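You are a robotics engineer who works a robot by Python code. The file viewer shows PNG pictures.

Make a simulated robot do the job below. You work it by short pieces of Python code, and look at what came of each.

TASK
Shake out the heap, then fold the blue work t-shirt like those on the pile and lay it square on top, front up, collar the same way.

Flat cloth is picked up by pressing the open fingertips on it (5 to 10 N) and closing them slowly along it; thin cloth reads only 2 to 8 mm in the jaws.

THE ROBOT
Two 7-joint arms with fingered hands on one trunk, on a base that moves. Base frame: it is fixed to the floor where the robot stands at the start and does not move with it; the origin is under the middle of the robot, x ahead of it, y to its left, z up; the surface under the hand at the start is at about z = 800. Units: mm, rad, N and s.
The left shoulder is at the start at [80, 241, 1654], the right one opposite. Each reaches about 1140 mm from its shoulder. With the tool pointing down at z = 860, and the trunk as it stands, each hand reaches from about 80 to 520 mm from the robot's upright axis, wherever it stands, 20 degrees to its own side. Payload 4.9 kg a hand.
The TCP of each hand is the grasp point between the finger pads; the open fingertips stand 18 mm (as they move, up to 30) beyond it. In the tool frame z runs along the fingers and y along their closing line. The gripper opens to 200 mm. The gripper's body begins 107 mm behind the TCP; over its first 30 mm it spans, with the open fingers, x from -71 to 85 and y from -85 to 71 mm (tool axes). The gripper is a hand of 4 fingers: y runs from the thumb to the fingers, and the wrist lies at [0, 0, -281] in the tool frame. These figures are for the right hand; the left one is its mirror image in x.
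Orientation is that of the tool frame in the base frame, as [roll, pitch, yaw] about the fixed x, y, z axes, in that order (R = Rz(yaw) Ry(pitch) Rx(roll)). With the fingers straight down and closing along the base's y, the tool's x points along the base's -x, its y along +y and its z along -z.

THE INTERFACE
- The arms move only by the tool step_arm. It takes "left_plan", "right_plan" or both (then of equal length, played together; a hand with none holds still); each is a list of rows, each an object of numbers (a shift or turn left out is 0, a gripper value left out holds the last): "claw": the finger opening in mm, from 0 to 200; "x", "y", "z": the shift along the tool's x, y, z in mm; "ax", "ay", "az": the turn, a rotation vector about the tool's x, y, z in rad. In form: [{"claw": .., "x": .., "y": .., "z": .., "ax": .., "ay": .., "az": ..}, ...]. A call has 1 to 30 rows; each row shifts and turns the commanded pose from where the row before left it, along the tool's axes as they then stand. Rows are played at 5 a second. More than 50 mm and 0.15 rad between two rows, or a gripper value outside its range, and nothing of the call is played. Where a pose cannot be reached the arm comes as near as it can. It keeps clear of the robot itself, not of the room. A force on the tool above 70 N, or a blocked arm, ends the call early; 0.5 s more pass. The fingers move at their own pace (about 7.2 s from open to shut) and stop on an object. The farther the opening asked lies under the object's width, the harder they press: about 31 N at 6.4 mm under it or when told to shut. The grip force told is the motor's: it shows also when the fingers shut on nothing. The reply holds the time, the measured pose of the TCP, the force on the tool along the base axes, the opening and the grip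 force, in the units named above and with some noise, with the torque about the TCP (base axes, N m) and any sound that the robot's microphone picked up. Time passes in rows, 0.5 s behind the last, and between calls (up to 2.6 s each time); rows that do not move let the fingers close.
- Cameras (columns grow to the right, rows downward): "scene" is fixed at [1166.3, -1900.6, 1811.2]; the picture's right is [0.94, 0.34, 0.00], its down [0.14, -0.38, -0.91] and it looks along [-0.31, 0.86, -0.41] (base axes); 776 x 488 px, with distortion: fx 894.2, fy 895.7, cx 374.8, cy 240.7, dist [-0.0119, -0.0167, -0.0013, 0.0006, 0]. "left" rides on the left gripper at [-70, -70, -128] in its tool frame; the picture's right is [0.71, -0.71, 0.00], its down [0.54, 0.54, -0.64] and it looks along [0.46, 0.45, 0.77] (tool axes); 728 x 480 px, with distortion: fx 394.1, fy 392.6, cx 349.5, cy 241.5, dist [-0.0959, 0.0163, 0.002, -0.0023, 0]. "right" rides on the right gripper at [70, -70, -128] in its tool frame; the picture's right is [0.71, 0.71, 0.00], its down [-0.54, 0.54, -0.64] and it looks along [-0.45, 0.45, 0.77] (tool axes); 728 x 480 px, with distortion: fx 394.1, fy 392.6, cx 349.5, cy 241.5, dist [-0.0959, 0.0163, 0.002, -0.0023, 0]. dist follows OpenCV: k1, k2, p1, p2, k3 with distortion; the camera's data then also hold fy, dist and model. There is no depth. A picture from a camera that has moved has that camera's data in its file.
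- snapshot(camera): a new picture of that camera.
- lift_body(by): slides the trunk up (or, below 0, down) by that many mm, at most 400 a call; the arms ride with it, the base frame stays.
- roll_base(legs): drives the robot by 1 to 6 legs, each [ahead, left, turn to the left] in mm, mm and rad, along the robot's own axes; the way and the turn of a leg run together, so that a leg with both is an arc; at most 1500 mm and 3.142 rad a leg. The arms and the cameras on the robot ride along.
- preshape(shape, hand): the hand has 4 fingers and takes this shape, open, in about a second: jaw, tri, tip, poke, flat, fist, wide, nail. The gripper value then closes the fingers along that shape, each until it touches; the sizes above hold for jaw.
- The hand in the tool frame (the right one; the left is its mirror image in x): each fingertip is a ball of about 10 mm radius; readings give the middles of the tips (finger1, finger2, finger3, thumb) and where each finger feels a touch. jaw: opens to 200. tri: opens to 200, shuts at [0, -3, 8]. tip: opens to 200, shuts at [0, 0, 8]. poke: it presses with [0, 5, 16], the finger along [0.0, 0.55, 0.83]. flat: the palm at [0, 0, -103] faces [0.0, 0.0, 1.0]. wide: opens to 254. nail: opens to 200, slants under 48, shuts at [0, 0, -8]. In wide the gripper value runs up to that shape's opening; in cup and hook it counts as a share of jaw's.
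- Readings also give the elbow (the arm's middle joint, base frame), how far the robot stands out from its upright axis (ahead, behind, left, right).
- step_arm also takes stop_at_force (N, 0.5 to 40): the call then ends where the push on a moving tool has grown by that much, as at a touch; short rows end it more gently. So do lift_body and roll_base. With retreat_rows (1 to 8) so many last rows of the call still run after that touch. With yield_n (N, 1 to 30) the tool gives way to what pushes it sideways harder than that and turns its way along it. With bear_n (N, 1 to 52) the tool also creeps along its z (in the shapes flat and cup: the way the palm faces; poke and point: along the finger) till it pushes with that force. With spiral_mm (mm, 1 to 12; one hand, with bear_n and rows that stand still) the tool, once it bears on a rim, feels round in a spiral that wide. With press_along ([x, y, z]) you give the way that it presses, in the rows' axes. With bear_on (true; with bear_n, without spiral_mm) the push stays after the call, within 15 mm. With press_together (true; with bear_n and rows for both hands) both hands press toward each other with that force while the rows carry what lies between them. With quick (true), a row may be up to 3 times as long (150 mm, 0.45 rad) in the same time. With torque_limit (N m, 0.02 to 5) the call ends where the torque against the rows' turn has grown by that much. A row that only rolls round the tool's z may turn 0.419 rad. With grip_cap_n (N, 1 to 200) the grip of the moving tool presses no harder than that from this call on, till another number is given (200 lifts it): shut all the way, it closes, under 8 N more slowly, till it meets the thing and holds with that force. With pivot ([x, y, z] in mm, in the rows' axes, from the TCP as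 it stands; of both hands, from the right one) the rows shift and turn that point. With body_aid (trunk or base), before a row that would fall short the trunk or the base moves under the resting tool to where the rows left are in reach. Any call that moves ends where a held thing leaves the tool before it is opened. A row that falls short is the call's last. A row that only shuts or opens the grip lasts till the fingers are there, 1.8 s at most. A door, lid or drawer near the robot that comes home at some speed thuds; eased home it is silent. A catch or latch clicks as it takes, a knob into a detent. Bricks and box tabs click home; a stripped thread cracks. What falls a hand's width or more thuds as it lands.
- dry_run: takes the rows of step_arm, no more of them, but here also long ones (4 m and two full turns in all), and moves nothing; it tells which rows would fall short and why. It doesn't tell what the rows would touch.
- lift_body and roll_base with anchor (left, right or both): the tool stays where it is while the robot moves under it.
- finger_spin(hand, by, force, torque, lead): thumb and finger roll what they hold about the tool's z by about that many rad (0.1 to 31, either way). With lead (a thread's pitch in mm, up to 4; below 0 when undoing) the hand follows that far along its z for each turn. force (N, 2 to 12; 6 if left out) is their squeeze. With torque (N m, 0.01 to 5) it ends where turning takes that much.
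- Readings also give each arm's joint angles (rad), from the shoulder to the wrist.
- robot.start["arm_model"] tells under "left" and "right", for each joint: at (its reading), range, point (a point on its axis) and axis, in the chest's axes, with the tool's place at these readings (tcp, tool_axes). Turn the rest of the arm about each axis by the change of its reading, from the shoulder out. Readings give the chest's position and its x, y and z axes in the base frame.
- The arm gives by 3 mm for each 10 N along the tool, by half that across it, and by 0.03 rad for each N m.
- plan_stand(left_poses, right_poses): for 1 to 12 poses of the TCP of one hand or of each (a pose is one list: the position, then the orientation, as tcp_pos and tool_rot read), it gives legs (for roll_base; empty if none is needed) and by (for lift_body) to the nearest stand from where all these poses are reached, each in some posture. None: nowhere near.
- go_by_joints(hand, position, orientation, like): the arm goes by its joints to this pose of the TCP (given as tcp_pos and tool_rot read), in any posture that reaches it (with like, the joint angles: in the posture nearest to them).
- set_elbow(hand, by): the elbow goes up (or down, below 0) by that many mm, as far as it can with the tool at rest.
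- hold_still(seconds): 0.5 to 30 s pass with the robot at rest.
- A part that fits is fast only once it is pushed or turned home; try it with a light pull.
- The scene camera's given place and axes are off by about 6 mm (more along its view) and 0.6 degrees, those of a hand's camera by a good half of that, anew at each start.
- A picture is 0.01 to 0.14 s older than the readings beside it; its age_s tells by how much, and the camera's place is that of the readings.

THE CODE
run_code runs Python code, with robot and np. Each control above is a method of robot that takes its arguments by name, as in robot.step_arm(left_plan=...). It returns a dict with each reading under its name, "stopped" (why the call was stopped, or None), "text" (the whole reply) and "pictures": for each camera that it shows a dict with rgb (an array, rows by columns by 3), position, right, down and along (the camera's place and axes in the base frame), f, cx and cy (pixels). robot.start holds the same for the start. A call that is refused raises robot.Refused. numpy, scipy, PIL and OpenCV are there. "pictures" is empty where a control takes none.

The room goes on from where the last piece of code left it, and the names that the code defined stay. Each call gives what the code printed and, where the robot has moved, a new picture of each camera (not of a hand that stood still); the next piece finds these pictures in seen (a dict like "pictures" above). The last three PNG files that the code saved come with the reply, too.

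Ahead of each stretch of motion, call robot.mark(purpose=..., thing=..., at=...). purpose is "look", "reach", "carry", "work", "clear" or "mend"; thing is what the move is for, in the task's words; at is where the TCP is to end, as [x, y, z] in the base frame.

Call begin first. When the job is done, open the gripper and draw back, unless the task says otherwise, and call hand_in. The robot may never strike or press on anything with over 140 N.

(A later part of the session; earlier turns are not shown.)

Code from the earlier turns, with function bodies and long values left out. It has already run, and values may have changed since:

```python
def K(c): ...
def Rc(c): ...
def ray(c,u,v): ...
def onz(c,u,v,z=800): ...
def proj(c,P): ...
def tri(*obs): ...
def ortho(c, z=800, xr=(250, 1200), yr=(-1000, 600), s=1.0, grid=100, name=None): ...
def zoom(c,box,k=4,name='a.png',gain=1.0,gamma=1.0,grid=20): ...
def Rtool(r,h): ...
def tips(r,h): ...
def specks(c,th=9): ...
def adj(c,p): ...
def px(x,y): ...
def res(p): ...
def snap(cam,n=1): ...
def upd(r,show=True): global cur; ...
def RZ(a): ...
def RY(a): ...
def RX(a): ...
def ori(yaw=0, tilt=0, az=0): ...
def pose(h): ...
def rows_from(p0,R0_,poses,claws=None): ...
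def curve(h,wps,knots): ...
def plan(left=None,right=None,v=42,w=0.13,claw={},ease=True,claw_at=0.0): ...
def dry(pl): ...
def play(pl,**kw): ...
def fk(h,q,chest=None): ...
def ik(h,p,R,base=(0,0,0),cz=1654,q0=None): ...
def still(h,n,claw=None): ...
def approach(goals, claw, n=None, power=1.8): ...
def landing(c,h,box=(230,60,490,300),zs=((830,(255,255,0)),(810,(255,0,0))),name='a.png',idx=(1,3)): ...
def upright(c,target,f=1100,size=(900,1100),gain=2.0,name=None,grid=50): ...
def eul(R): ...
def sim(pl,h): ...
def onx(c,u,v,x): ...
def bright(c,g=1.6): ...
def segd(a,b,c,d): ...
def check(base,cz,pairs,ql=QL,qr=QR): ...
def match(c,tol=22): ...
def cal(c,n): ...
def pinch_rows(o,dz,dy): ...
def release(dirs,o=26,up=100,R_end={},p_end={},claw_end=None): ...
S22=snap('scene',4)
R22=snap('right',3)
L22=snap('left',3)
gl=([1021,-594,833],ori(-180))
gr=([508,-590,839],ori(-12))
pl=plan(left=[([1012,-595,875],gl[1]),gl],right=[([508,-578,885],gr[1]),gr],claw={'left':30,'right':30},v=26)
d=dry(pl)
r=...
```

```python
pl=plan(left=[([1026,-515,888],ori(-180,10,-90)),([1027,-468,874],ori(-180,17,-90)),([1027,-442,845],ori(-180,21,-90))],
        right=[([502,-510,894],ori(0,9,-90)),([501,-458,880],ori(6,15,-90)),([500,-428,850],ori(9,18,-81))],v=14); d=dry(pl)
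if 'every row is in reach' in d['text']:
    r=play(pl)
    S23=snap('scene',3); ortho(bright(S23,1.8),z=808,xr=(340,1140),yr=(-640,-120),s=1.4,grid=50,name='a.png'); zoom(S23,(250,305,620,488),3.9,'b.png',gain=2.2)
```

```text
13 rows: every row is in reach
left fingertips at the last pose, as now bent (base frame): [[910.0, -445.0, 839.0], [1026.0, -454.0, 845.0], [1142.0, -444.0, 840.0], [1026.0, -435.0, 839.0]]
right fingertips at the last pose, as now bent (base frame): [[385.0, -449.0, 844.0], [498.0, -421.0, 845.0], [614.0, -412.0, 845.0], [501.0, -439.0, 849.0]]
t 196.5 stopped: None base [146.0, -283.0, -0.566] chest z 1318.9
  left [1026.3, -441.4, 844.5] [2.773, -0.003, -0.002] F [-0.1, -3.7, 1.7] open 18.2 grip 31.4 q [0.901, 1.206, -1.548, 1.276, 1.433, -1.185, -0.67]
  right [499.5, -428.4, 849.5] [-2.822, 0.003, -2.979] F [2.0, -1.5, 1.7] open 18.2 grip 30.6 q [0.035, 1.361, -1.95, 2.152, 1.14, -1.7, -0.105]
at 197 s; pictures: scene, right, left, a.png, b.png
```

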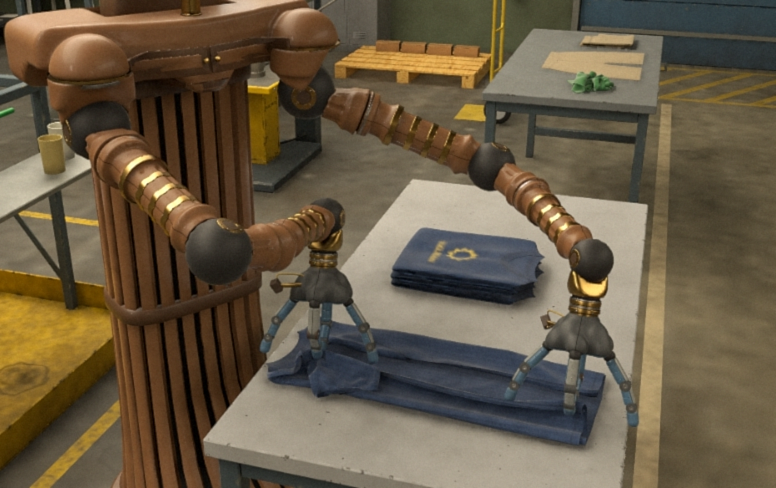

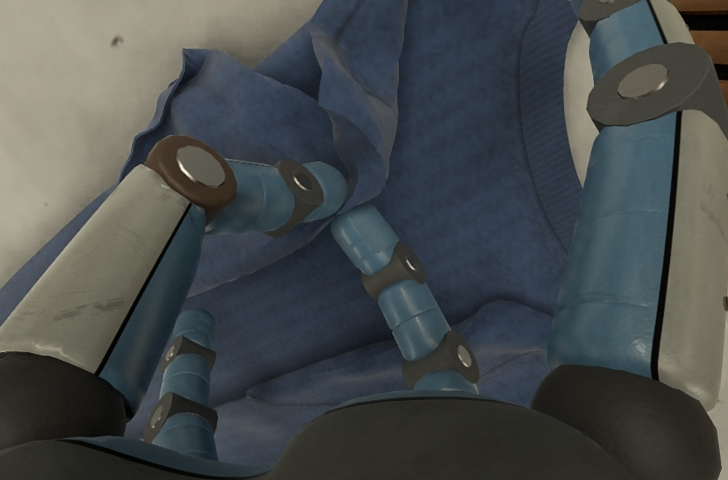

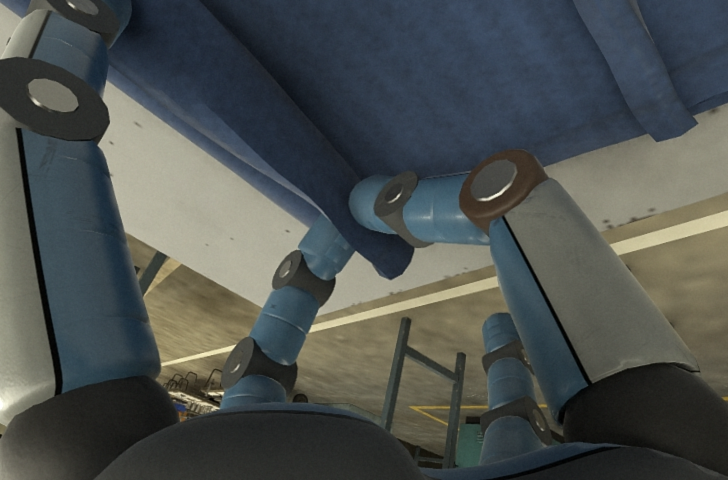

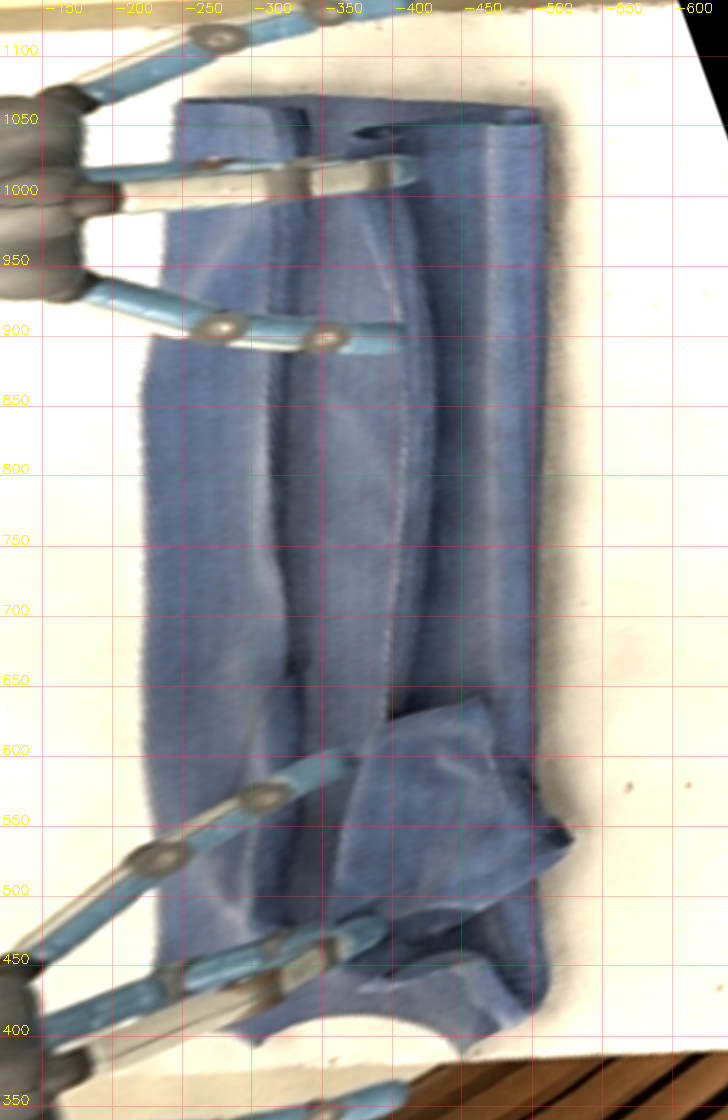

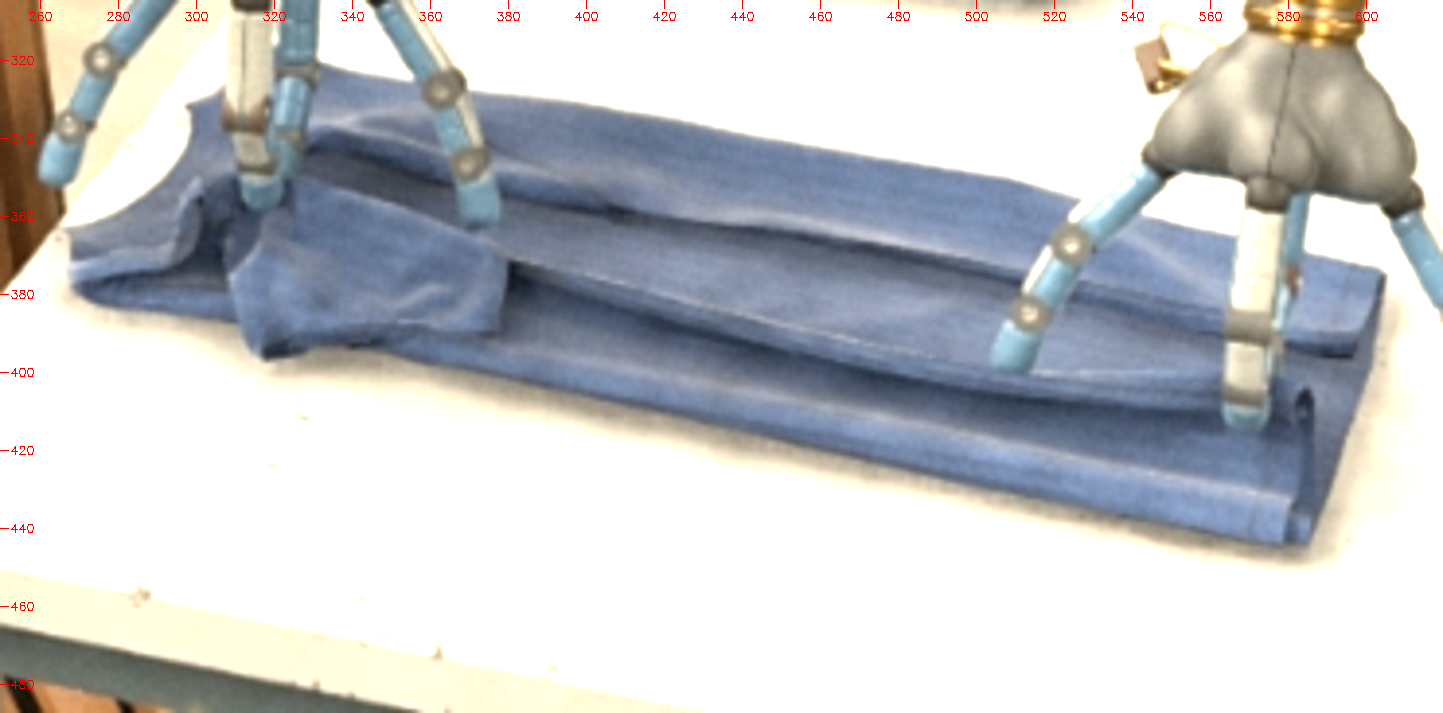

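```python
pl=plan(left=[([1028,-429,836],ori(-180,24,-90)),([1028,-423,827],ori(-180,26,-90))],right=[([497,-412,844],None),([496,-405,834],None)],v=8,w=0.05); d=dry(pl)
r=play(pl)
S23=snap('scene',3); ortho(bright(S23,1.8),z=808,xr=(340,1140),yr=(-640,-120),s=1.4,grid=50,name='a.png'); zoom(S23,(250,305,620,488),3.9,'b.png',gain=2.2)
R23=snap('right',2); ortho(bright(R23,2.0),z=810,xr=(380,720),yr=(-600,-300),s=2.8,grid=50,name='c.png');
```

```text
6 rows: every row is in reach
left fingertips at the last pose, as now bent (base frame): [[912.0, -427.0, 822.0], [1028.0, -436.0, 829.0], [1144.0, -426.0, 822.0], [1028.0, -417.0, 822.0]]
right fingertips at the last pose, as now bent (base frame): [[381.0, -426.0, 828.0], [495.0, -397.0, 830.0], [610.0, -389.0, 829.0], [497.0, -417.0, 834.0]]
t 198.3 stopped: None base [146.0, -283.0, -0.566] chest z 1318.8
  left [1027.7, -423.2, 827.3] [2.688, 0.005, 0.003] F [0.9, -2.6, 0.0] open 18.2 grip 30.5 q [0.965, 1.143, -1.527, 1.276, 1.456, -1.143, -0.757]
  right [496.1, -404.9, 834.4] [-2.822, 0.003, -2.979] F [0.5, -2.0, 1.4] open 18.2 grip 31.9 q [-0.019, 1.326, -1.955, 2.115, 1.122, -1.703, -0.079]
at 198 s; pictures: scene, right, left, a.png, b.png, c.png
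```

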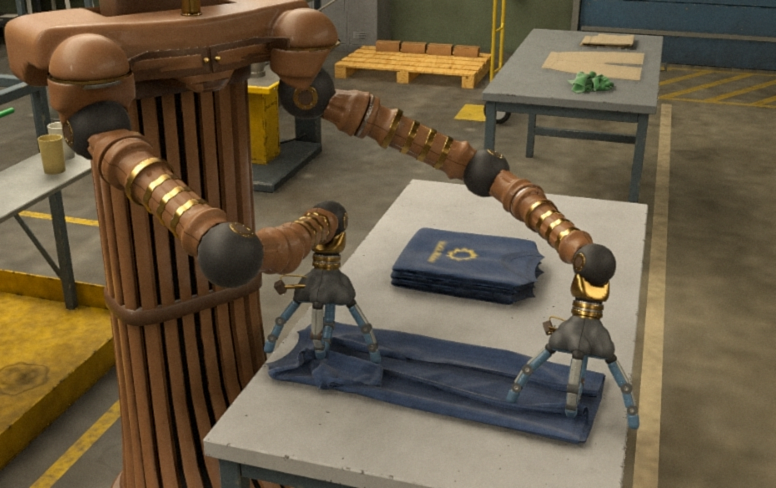

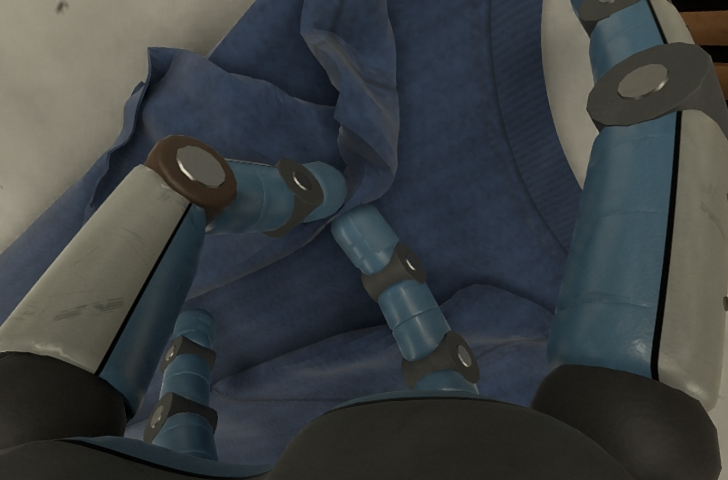

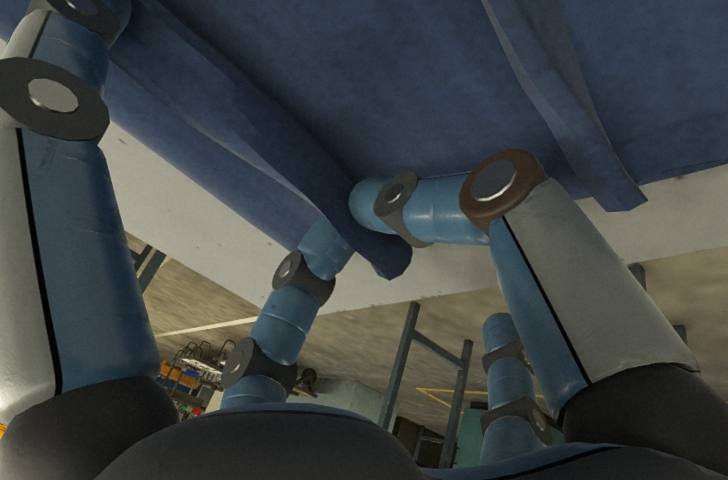

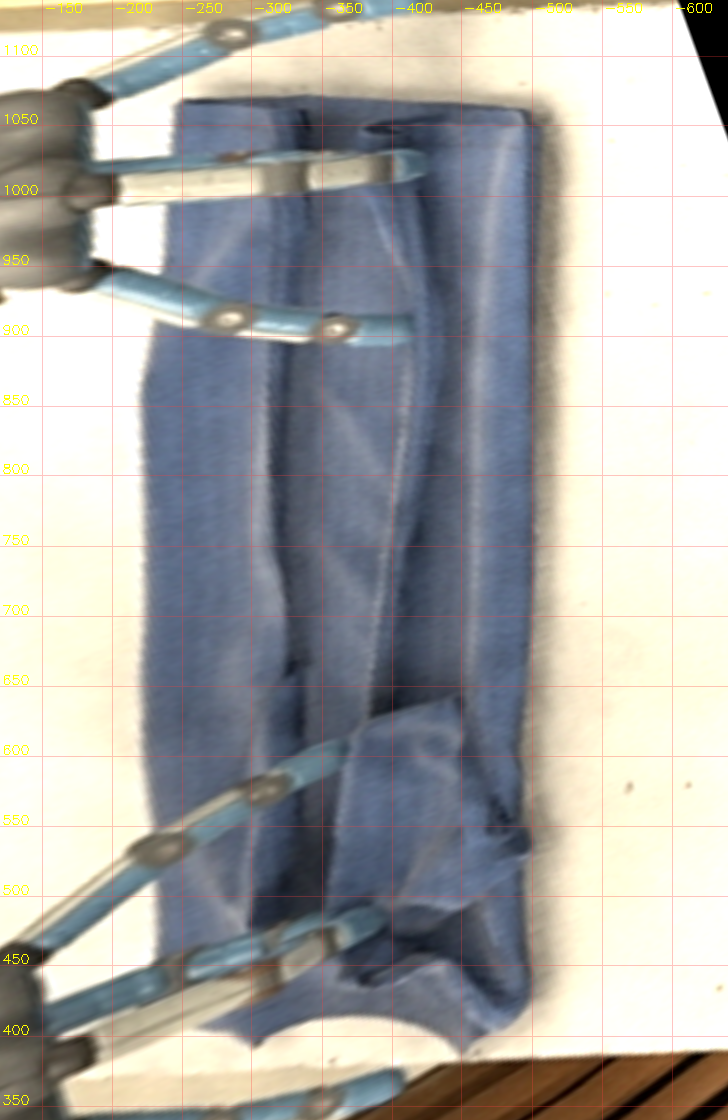

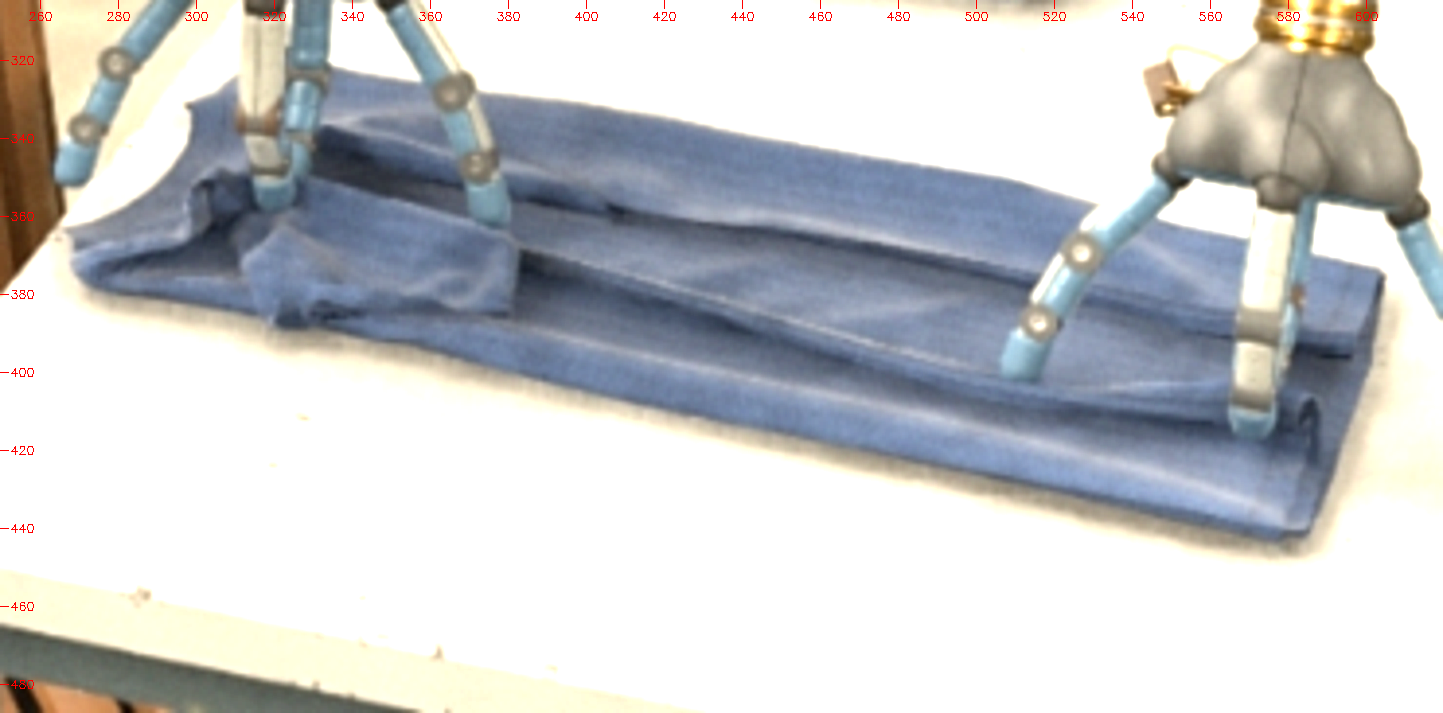

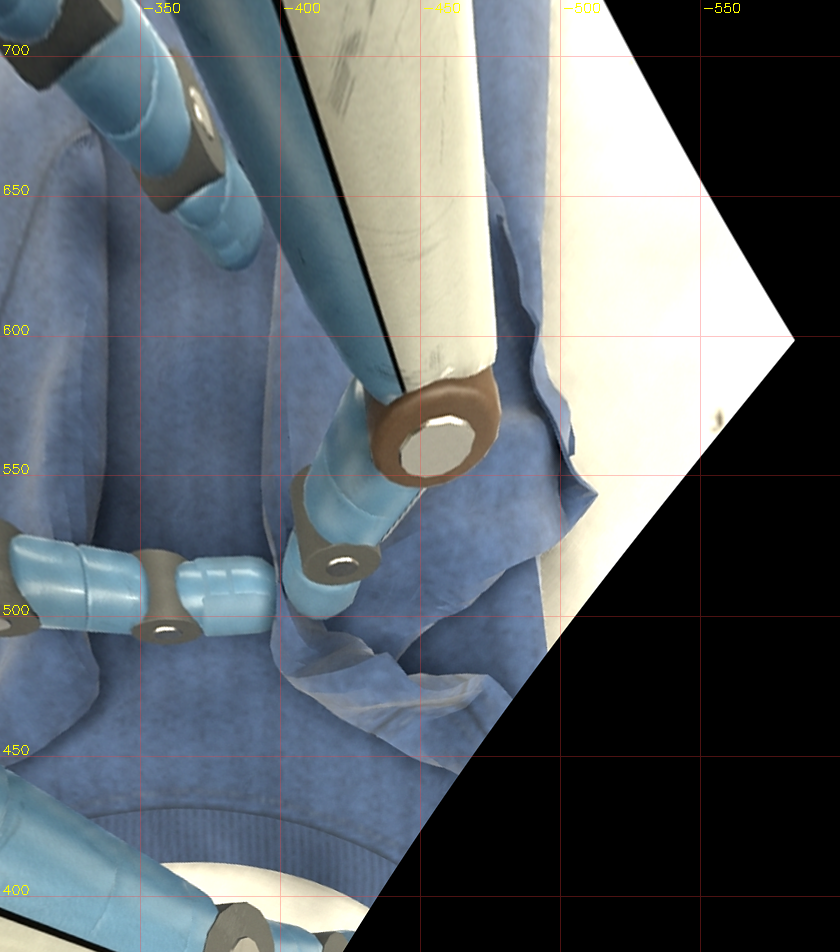

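```python
robot.mark(purpose="clear",thing="blue work t-shirt (let go of the right side)",at=[520,-450,930])
pl=release({'left':[0,7,0],'right':[0,5,0]},R_end={'left':ori(-165,8,-90),'right':ori(-20,5,-90)},p_end={'left':[1010,-400,935],'right':[520,-450,925]},claw_end=30); d=dry(pl)
if 'every row is in reach' in d['text']:
    r=play(pl)
    S24=snap('scene',3); zoom(S24,(250,305,620,488),3.9,'b.png',gain=2.2)
    R24=snap('right',2); ortho(bright(R24,2.0),z=812,xr=(380,720),yr=(-600,-200),s=2.8,grid=50,name='c.png')
```

```text
10 rows: every row is in reach
left fingertips at the last pose, as now bent (base frame): [[898.0, -431.0, 933.0], [1013.0, -412.0, 932.0], [1122.0, -372.0, 925.0], [1008.0, -392.0, 932.0]]
right fingertips at the last pose, as now bent (base frame): [[410.0, -411.0, 916.0], [523.0, -443.0, 922.0], [628.0, -491.0, 922.0], [515.0, -461.0, 922.0]]
t 201.5 stopped: None base [146.0, -283.0, -0.566] chest z 1319.6
  left [1009.8, -401.2, 935.2] [3.007, 0.033, 0.257] F [1.7, -0.4, -1.3] open 30.0 grip 0.0 q [0.906, 1.381, -1.564, 1.408, 1.443, -1.421, -0.243]
  right [519.1, -450.4, 925.1] [-3.061, 0.028, 2.794] F [0.1, 1.2, -2.0] open 29.5 grip 0.1 q [0.271, 1.332, -1.724, 2.222, 1.269, -1.681, 0.171]
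at 201 s; pictures: scene, right, left, b.png, c.png
```

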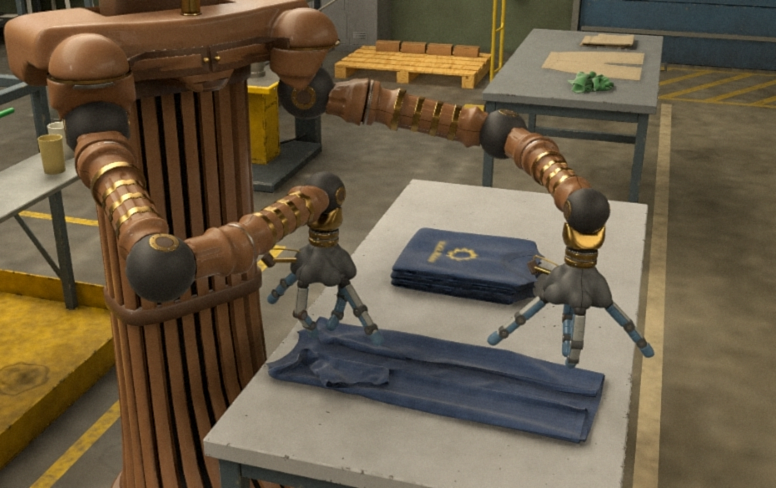

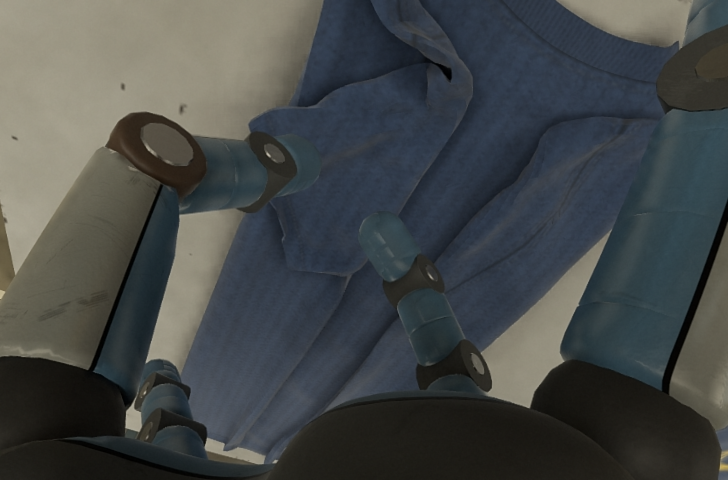

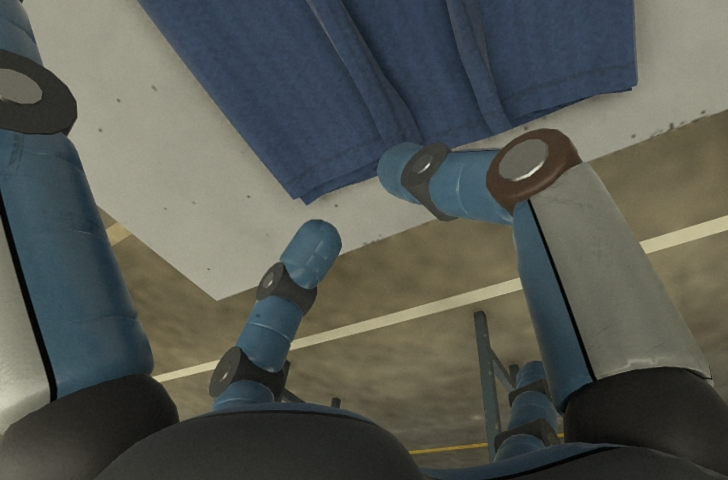

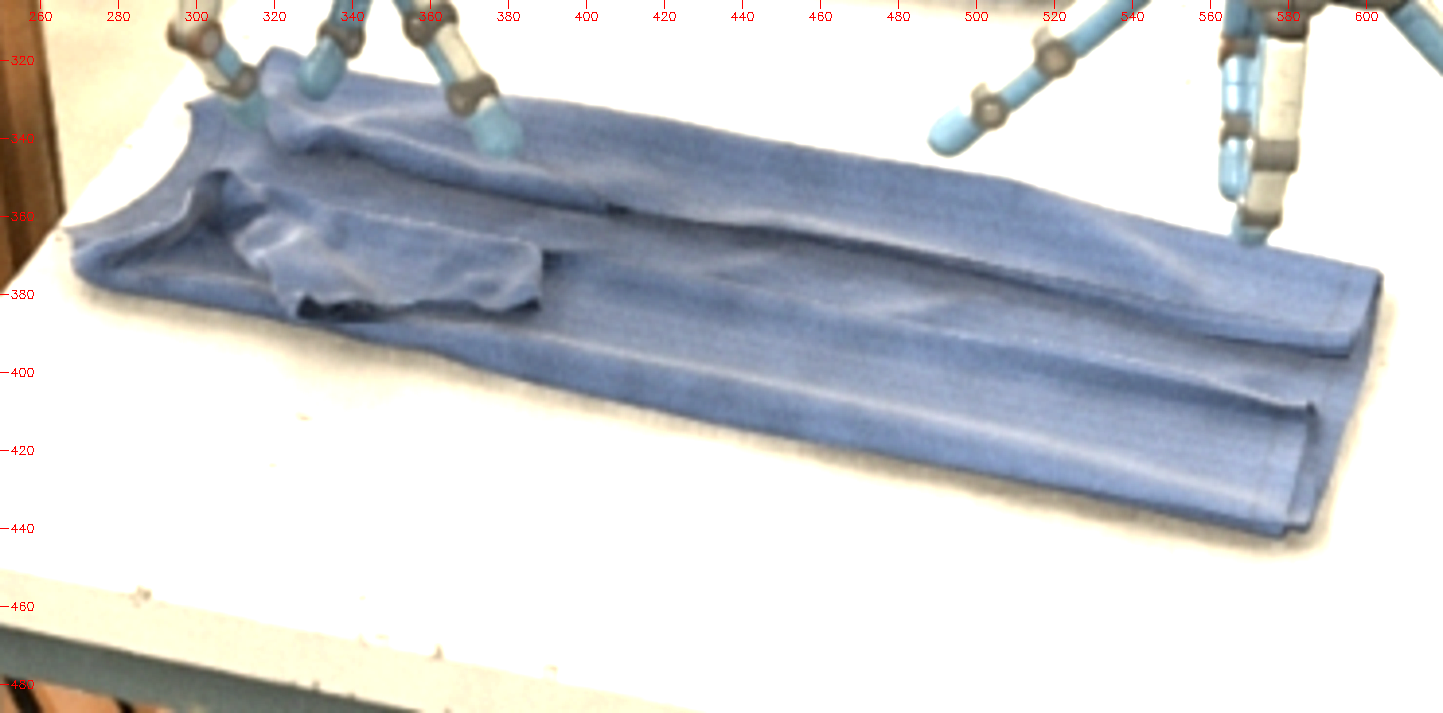

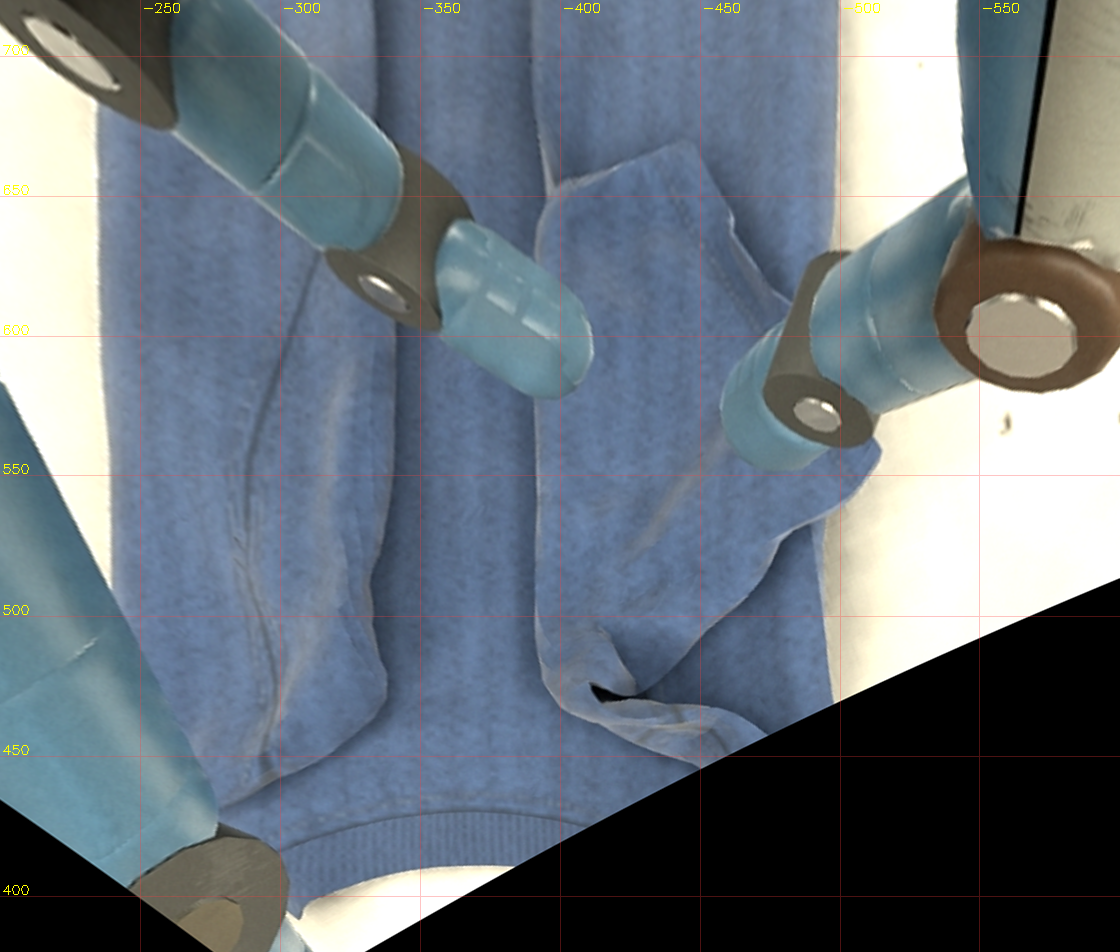

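```python
print(tri((S24,327,385),(R24,250,123)))
gr=([560,-504,838],ori(-90,2,90))
pl=plan(right=[([552,-496,880],ori(-80,0,90)),gr],claw={'right':24},v=22); d=dry(pl)
robot.mark(purpose="reach",thing="blue work t-shirt (right sleeve)",at=[560,-504,818])
r=play(pl)
landing(snap('right',2),'right',zs=((815,(255,255,0)),(803,(255,0,0))),name='b.png')
```

```text
(array([ 551.8, -510.7,  827. ]), [1.4, 1.4])
12 rows: every row is in reach
right fingertips at the last pose, as now bent (base frame): [[560.0, -359.0, 856.0], [585.0, -504.0, 830.0], [560.0, -650.0, 846.0], [535.0, -504.0, 830.0]]
t 204.2 stopped: None base [146.0, -283.0, -0.566] chest z 1319.2
  left [1009.5, -401.1, 934.9] [3.007, 0.033, 0.257] F [3.3, -0.7, -0.3] open 30.0 grip 0.0 q [0.908, 1.381, -1.564, 1.41, 1.443, -1.421, -0.243]
  right [559.6, -504.2, 837.7] [-3.14, -0.035, 1.569] F [0.7, 1.0, 1.5] open 24.0 grip 0.1 q [0.48, 1.094, -1.749, 2.066, 1.084, -1.62, 1.042]
at 204 s; pictures: scene, right, b.png
```

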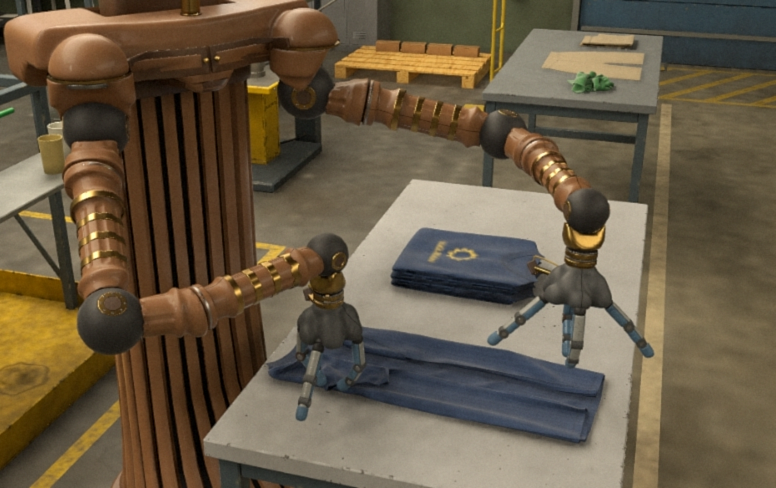

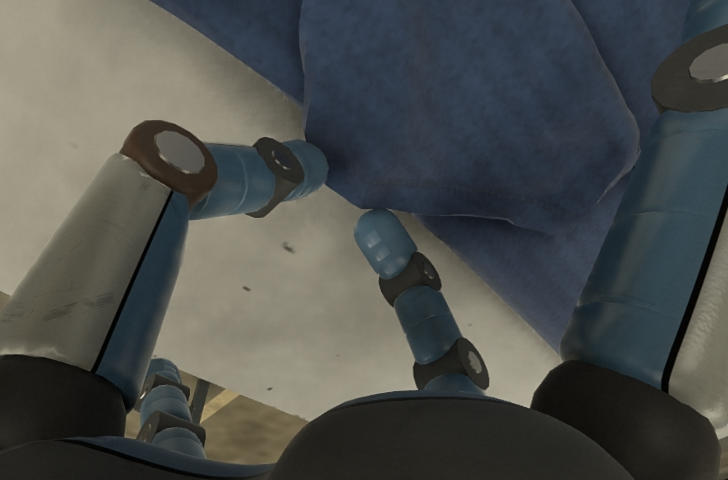

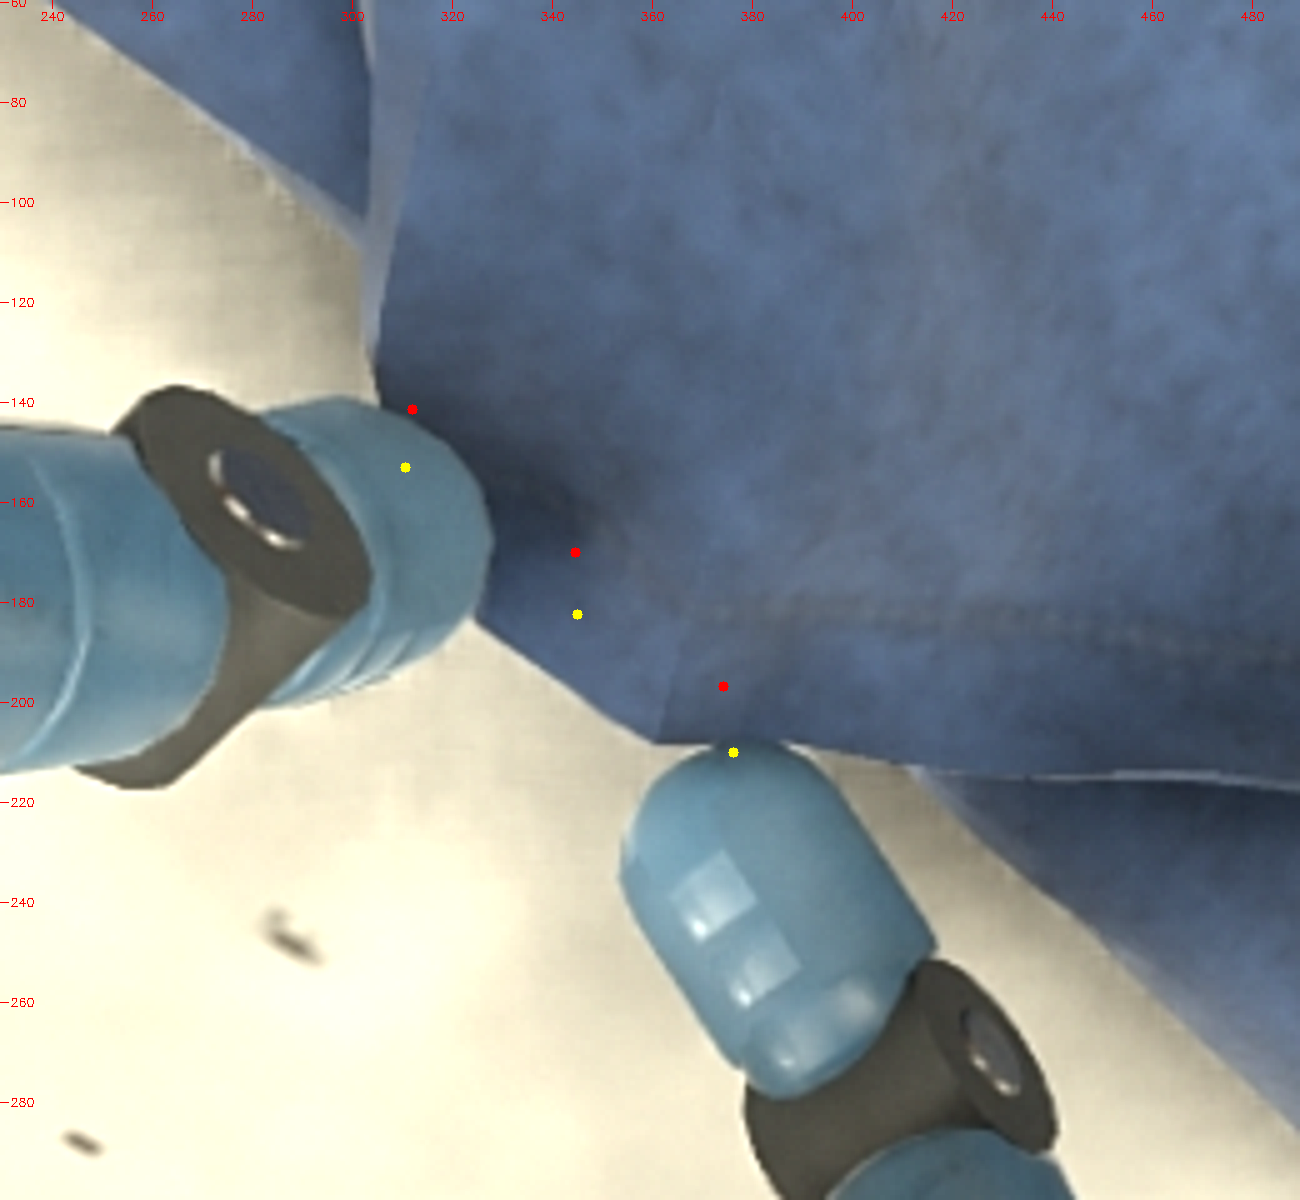

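```python
robot.mark(purpose="work",thing="blue work t-shirt (lay the right sleeve across the back)",at=[560,-310,845])
rows=[dict(z=8,x=1.5,claw=24),dict(z=8,x=1.5,claw=24)]+[dict(claw=24)]*3+[dict(claw=c) for c in(18,12,6,0,0,0)]
r=upd(robot.step_arm(right_plan=rows,bear_n=5))
if not r['stopped']:
    r=play(plan(right=[([560,-499,850],None),([558,-470,895],ori(-90,0,0))],v=16))
```

```text
t 209.7 stopped: None base [146.0, -283.0, -0.566] chest z 1319.3
  left [1009.4, -401.2, 935.2] [3.007, 0.033, 0.257] F [3.3, -0.7, -0.3] open 30.0 grip 0.0 q [0.906, 1.381, -1.564, 1.408, 1.443, -1.421, -0.243]
  right [559.7, -501.1, 815.4] [3.142, -0.026, 1.571] F [0.1, -1.1, 5.5] open 12.0 grip 30.7 q [0.475, 1.07, -1.78, 2.04, 1.042, -1.6, 1.035]
  > right_touch: [-, -, [-119.5, -0.1, 13.4], -]
t 212.0 stopped: None base [146.0, -283.0, -0.566] chest z 1319.1
  left [1009.5, -401.3, 935.0] [3.007, 0.033, 0.257] F [3.2, -1.6, 0.0] open 30.0 grip 0.2 q [0.906, 1.381, -1.564, 1.41, 1.443, -1.421, -0.243]
  right [558.4, -469.9, 893.9] [3.14, -0.009, 1.571] F [1.1, 0.2, -1.2] open 12.0 grip 30.7 q [0.372, 1.131, -1.646, 2.119, 1.152, -1.726, 1.157]
at 212 s; pictures: scene, right
```

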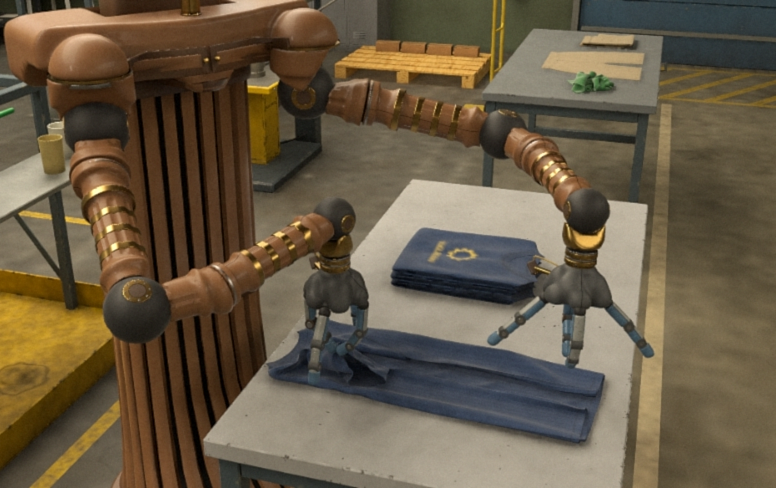

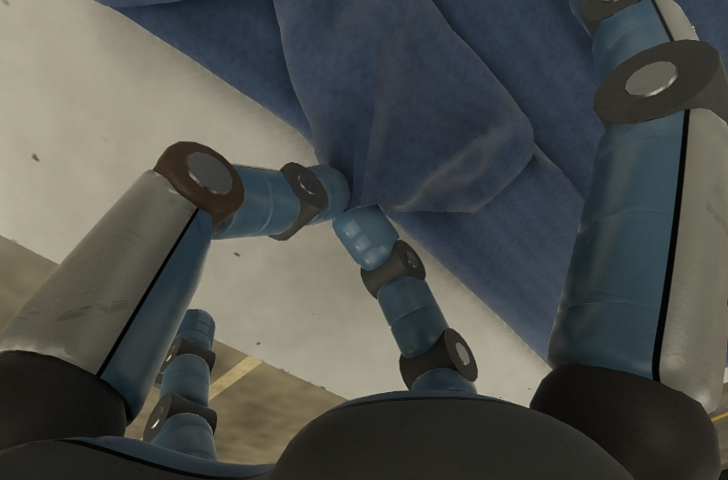

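```python
pl=plan(right=[([556,-405,922],None),([554,-340,898],None),([553,-306,852],None)],v=18); d=dry(pl)
r=play(pl)
S25=snap('scene',3); zoom(S25,(250,305,620,488),3.9,'b.png',gain=2.2)
R25=snap('right',2); ortho(bright(R25,2.0),z=815,xr=(380,720),yr=(-600,-200),s=2.8,grid=50,name='c.png');
```

```text
13 rows: every row is in reach
right fingertips at the last pose, as now bent (base frame): [[553.0, -191.0, 847.0], [562.0, -306.0, 848.0], [553.0, -422.0, 845.0], [544.0, -306.0, 848.0]]
t 215.0 stopped: None base [146.0, -283.0, -0.566] chest z 1318.7
  left [1009.6, -401.2, 934.9] [3.007, 0.033, 0.257] F [3.8, -2.6, 0.5] open 30.0 grip 0.0 q [0.906, 1.381, -1.564, 1.41, 1.443, -1.422, -0.241]
  right [552.9, -306.0, 851.3] [3.14, -0.007, 1.571] F [-1.1, 0.2, 0.9] open 12.0 grip 30.9 q [-0.003, 1.11, -1.672, 1.967, 1.101, -1.653, 1.401]
at 217 s; pictures: scene, right, b.png, c.png
```

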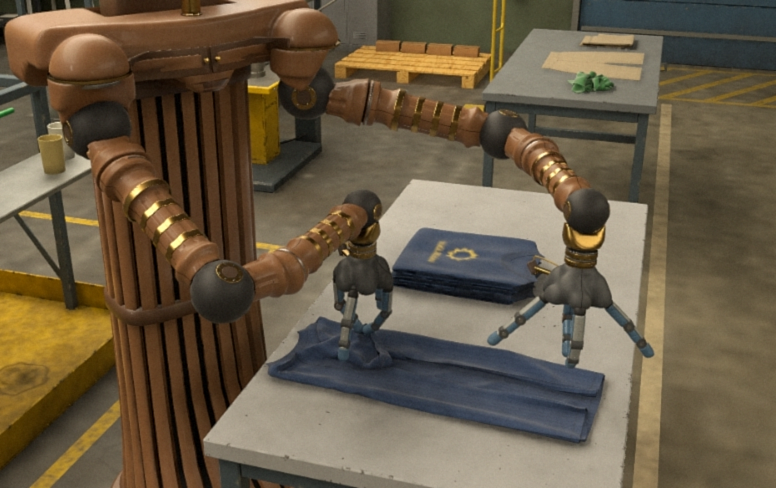

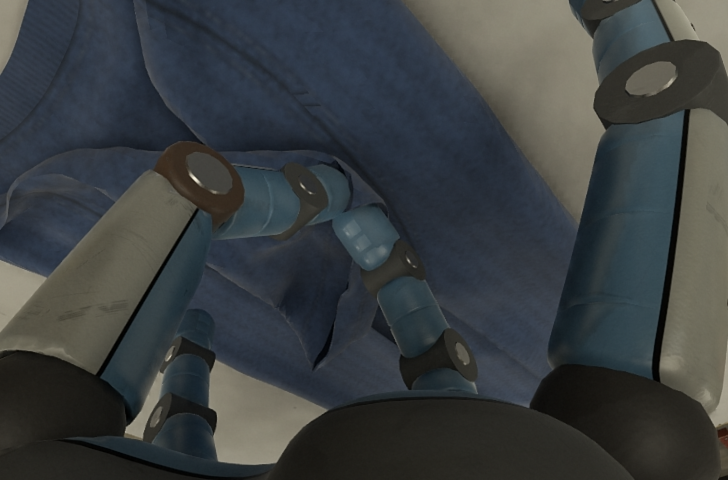

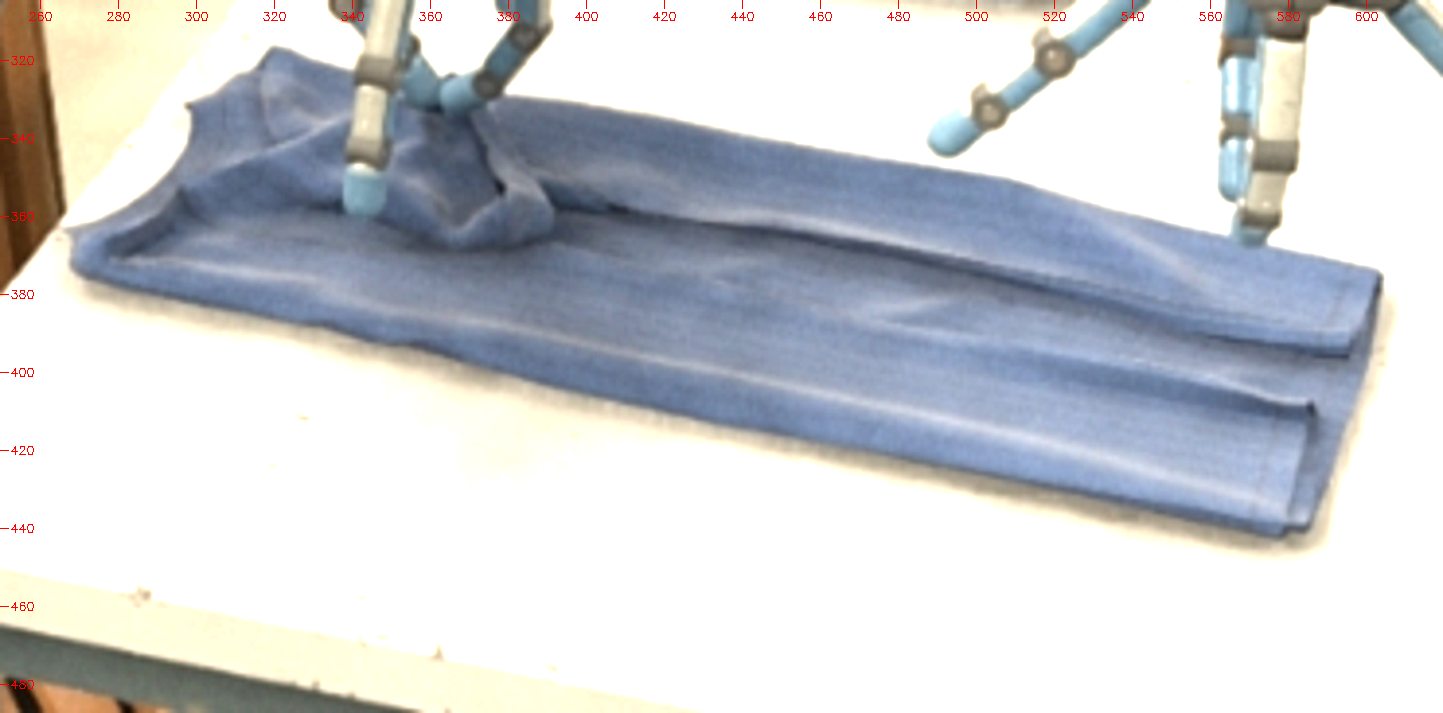

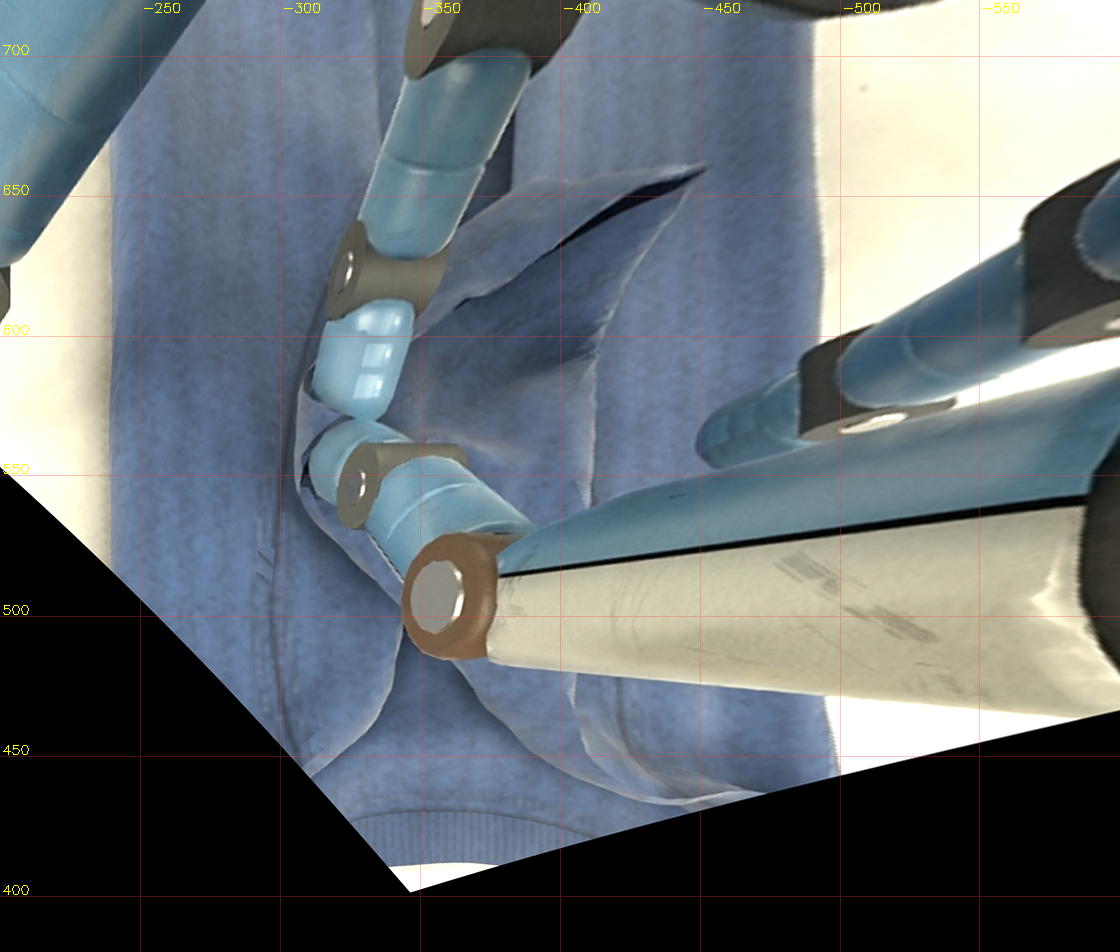

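```python
r=play(plan(right=[([548,-272,847],None)],v=10))
S25=snap('scene',3); zoom(S25,(250,305,620,488),3.9,'b.png',gain=2.2)
R25=snap('right',2); ortho(bright(R25,2.0),z=815,xr=(380,720),yr=(-600,-200),s=2.8,grid=50,name='c.png');
```

```text
t 219.3 stopped: None base [146.0, -283.0, -0.566] chest z 1319.3
  left [1009.5, -401.3, 934.9] [3.007, 0.033, 0.257] F [3.8, -2.7, 0.6] open 30.0 grip 0.0 q [0.906, 1.381, -1.564, 1.41, 1.442, -1.422, -0.241]
  right [548.1, -272.1, 847.7] [3.14, -0.007, 1.571] F [2.3, -0.3, 0.5] open 12.0 grip 31.2 q [-0.084, 1.101, -1.66, 1.93, 1.094, -1.649, 1.443]
at 219 s; pictures: scene, right, b.png, c.png
```

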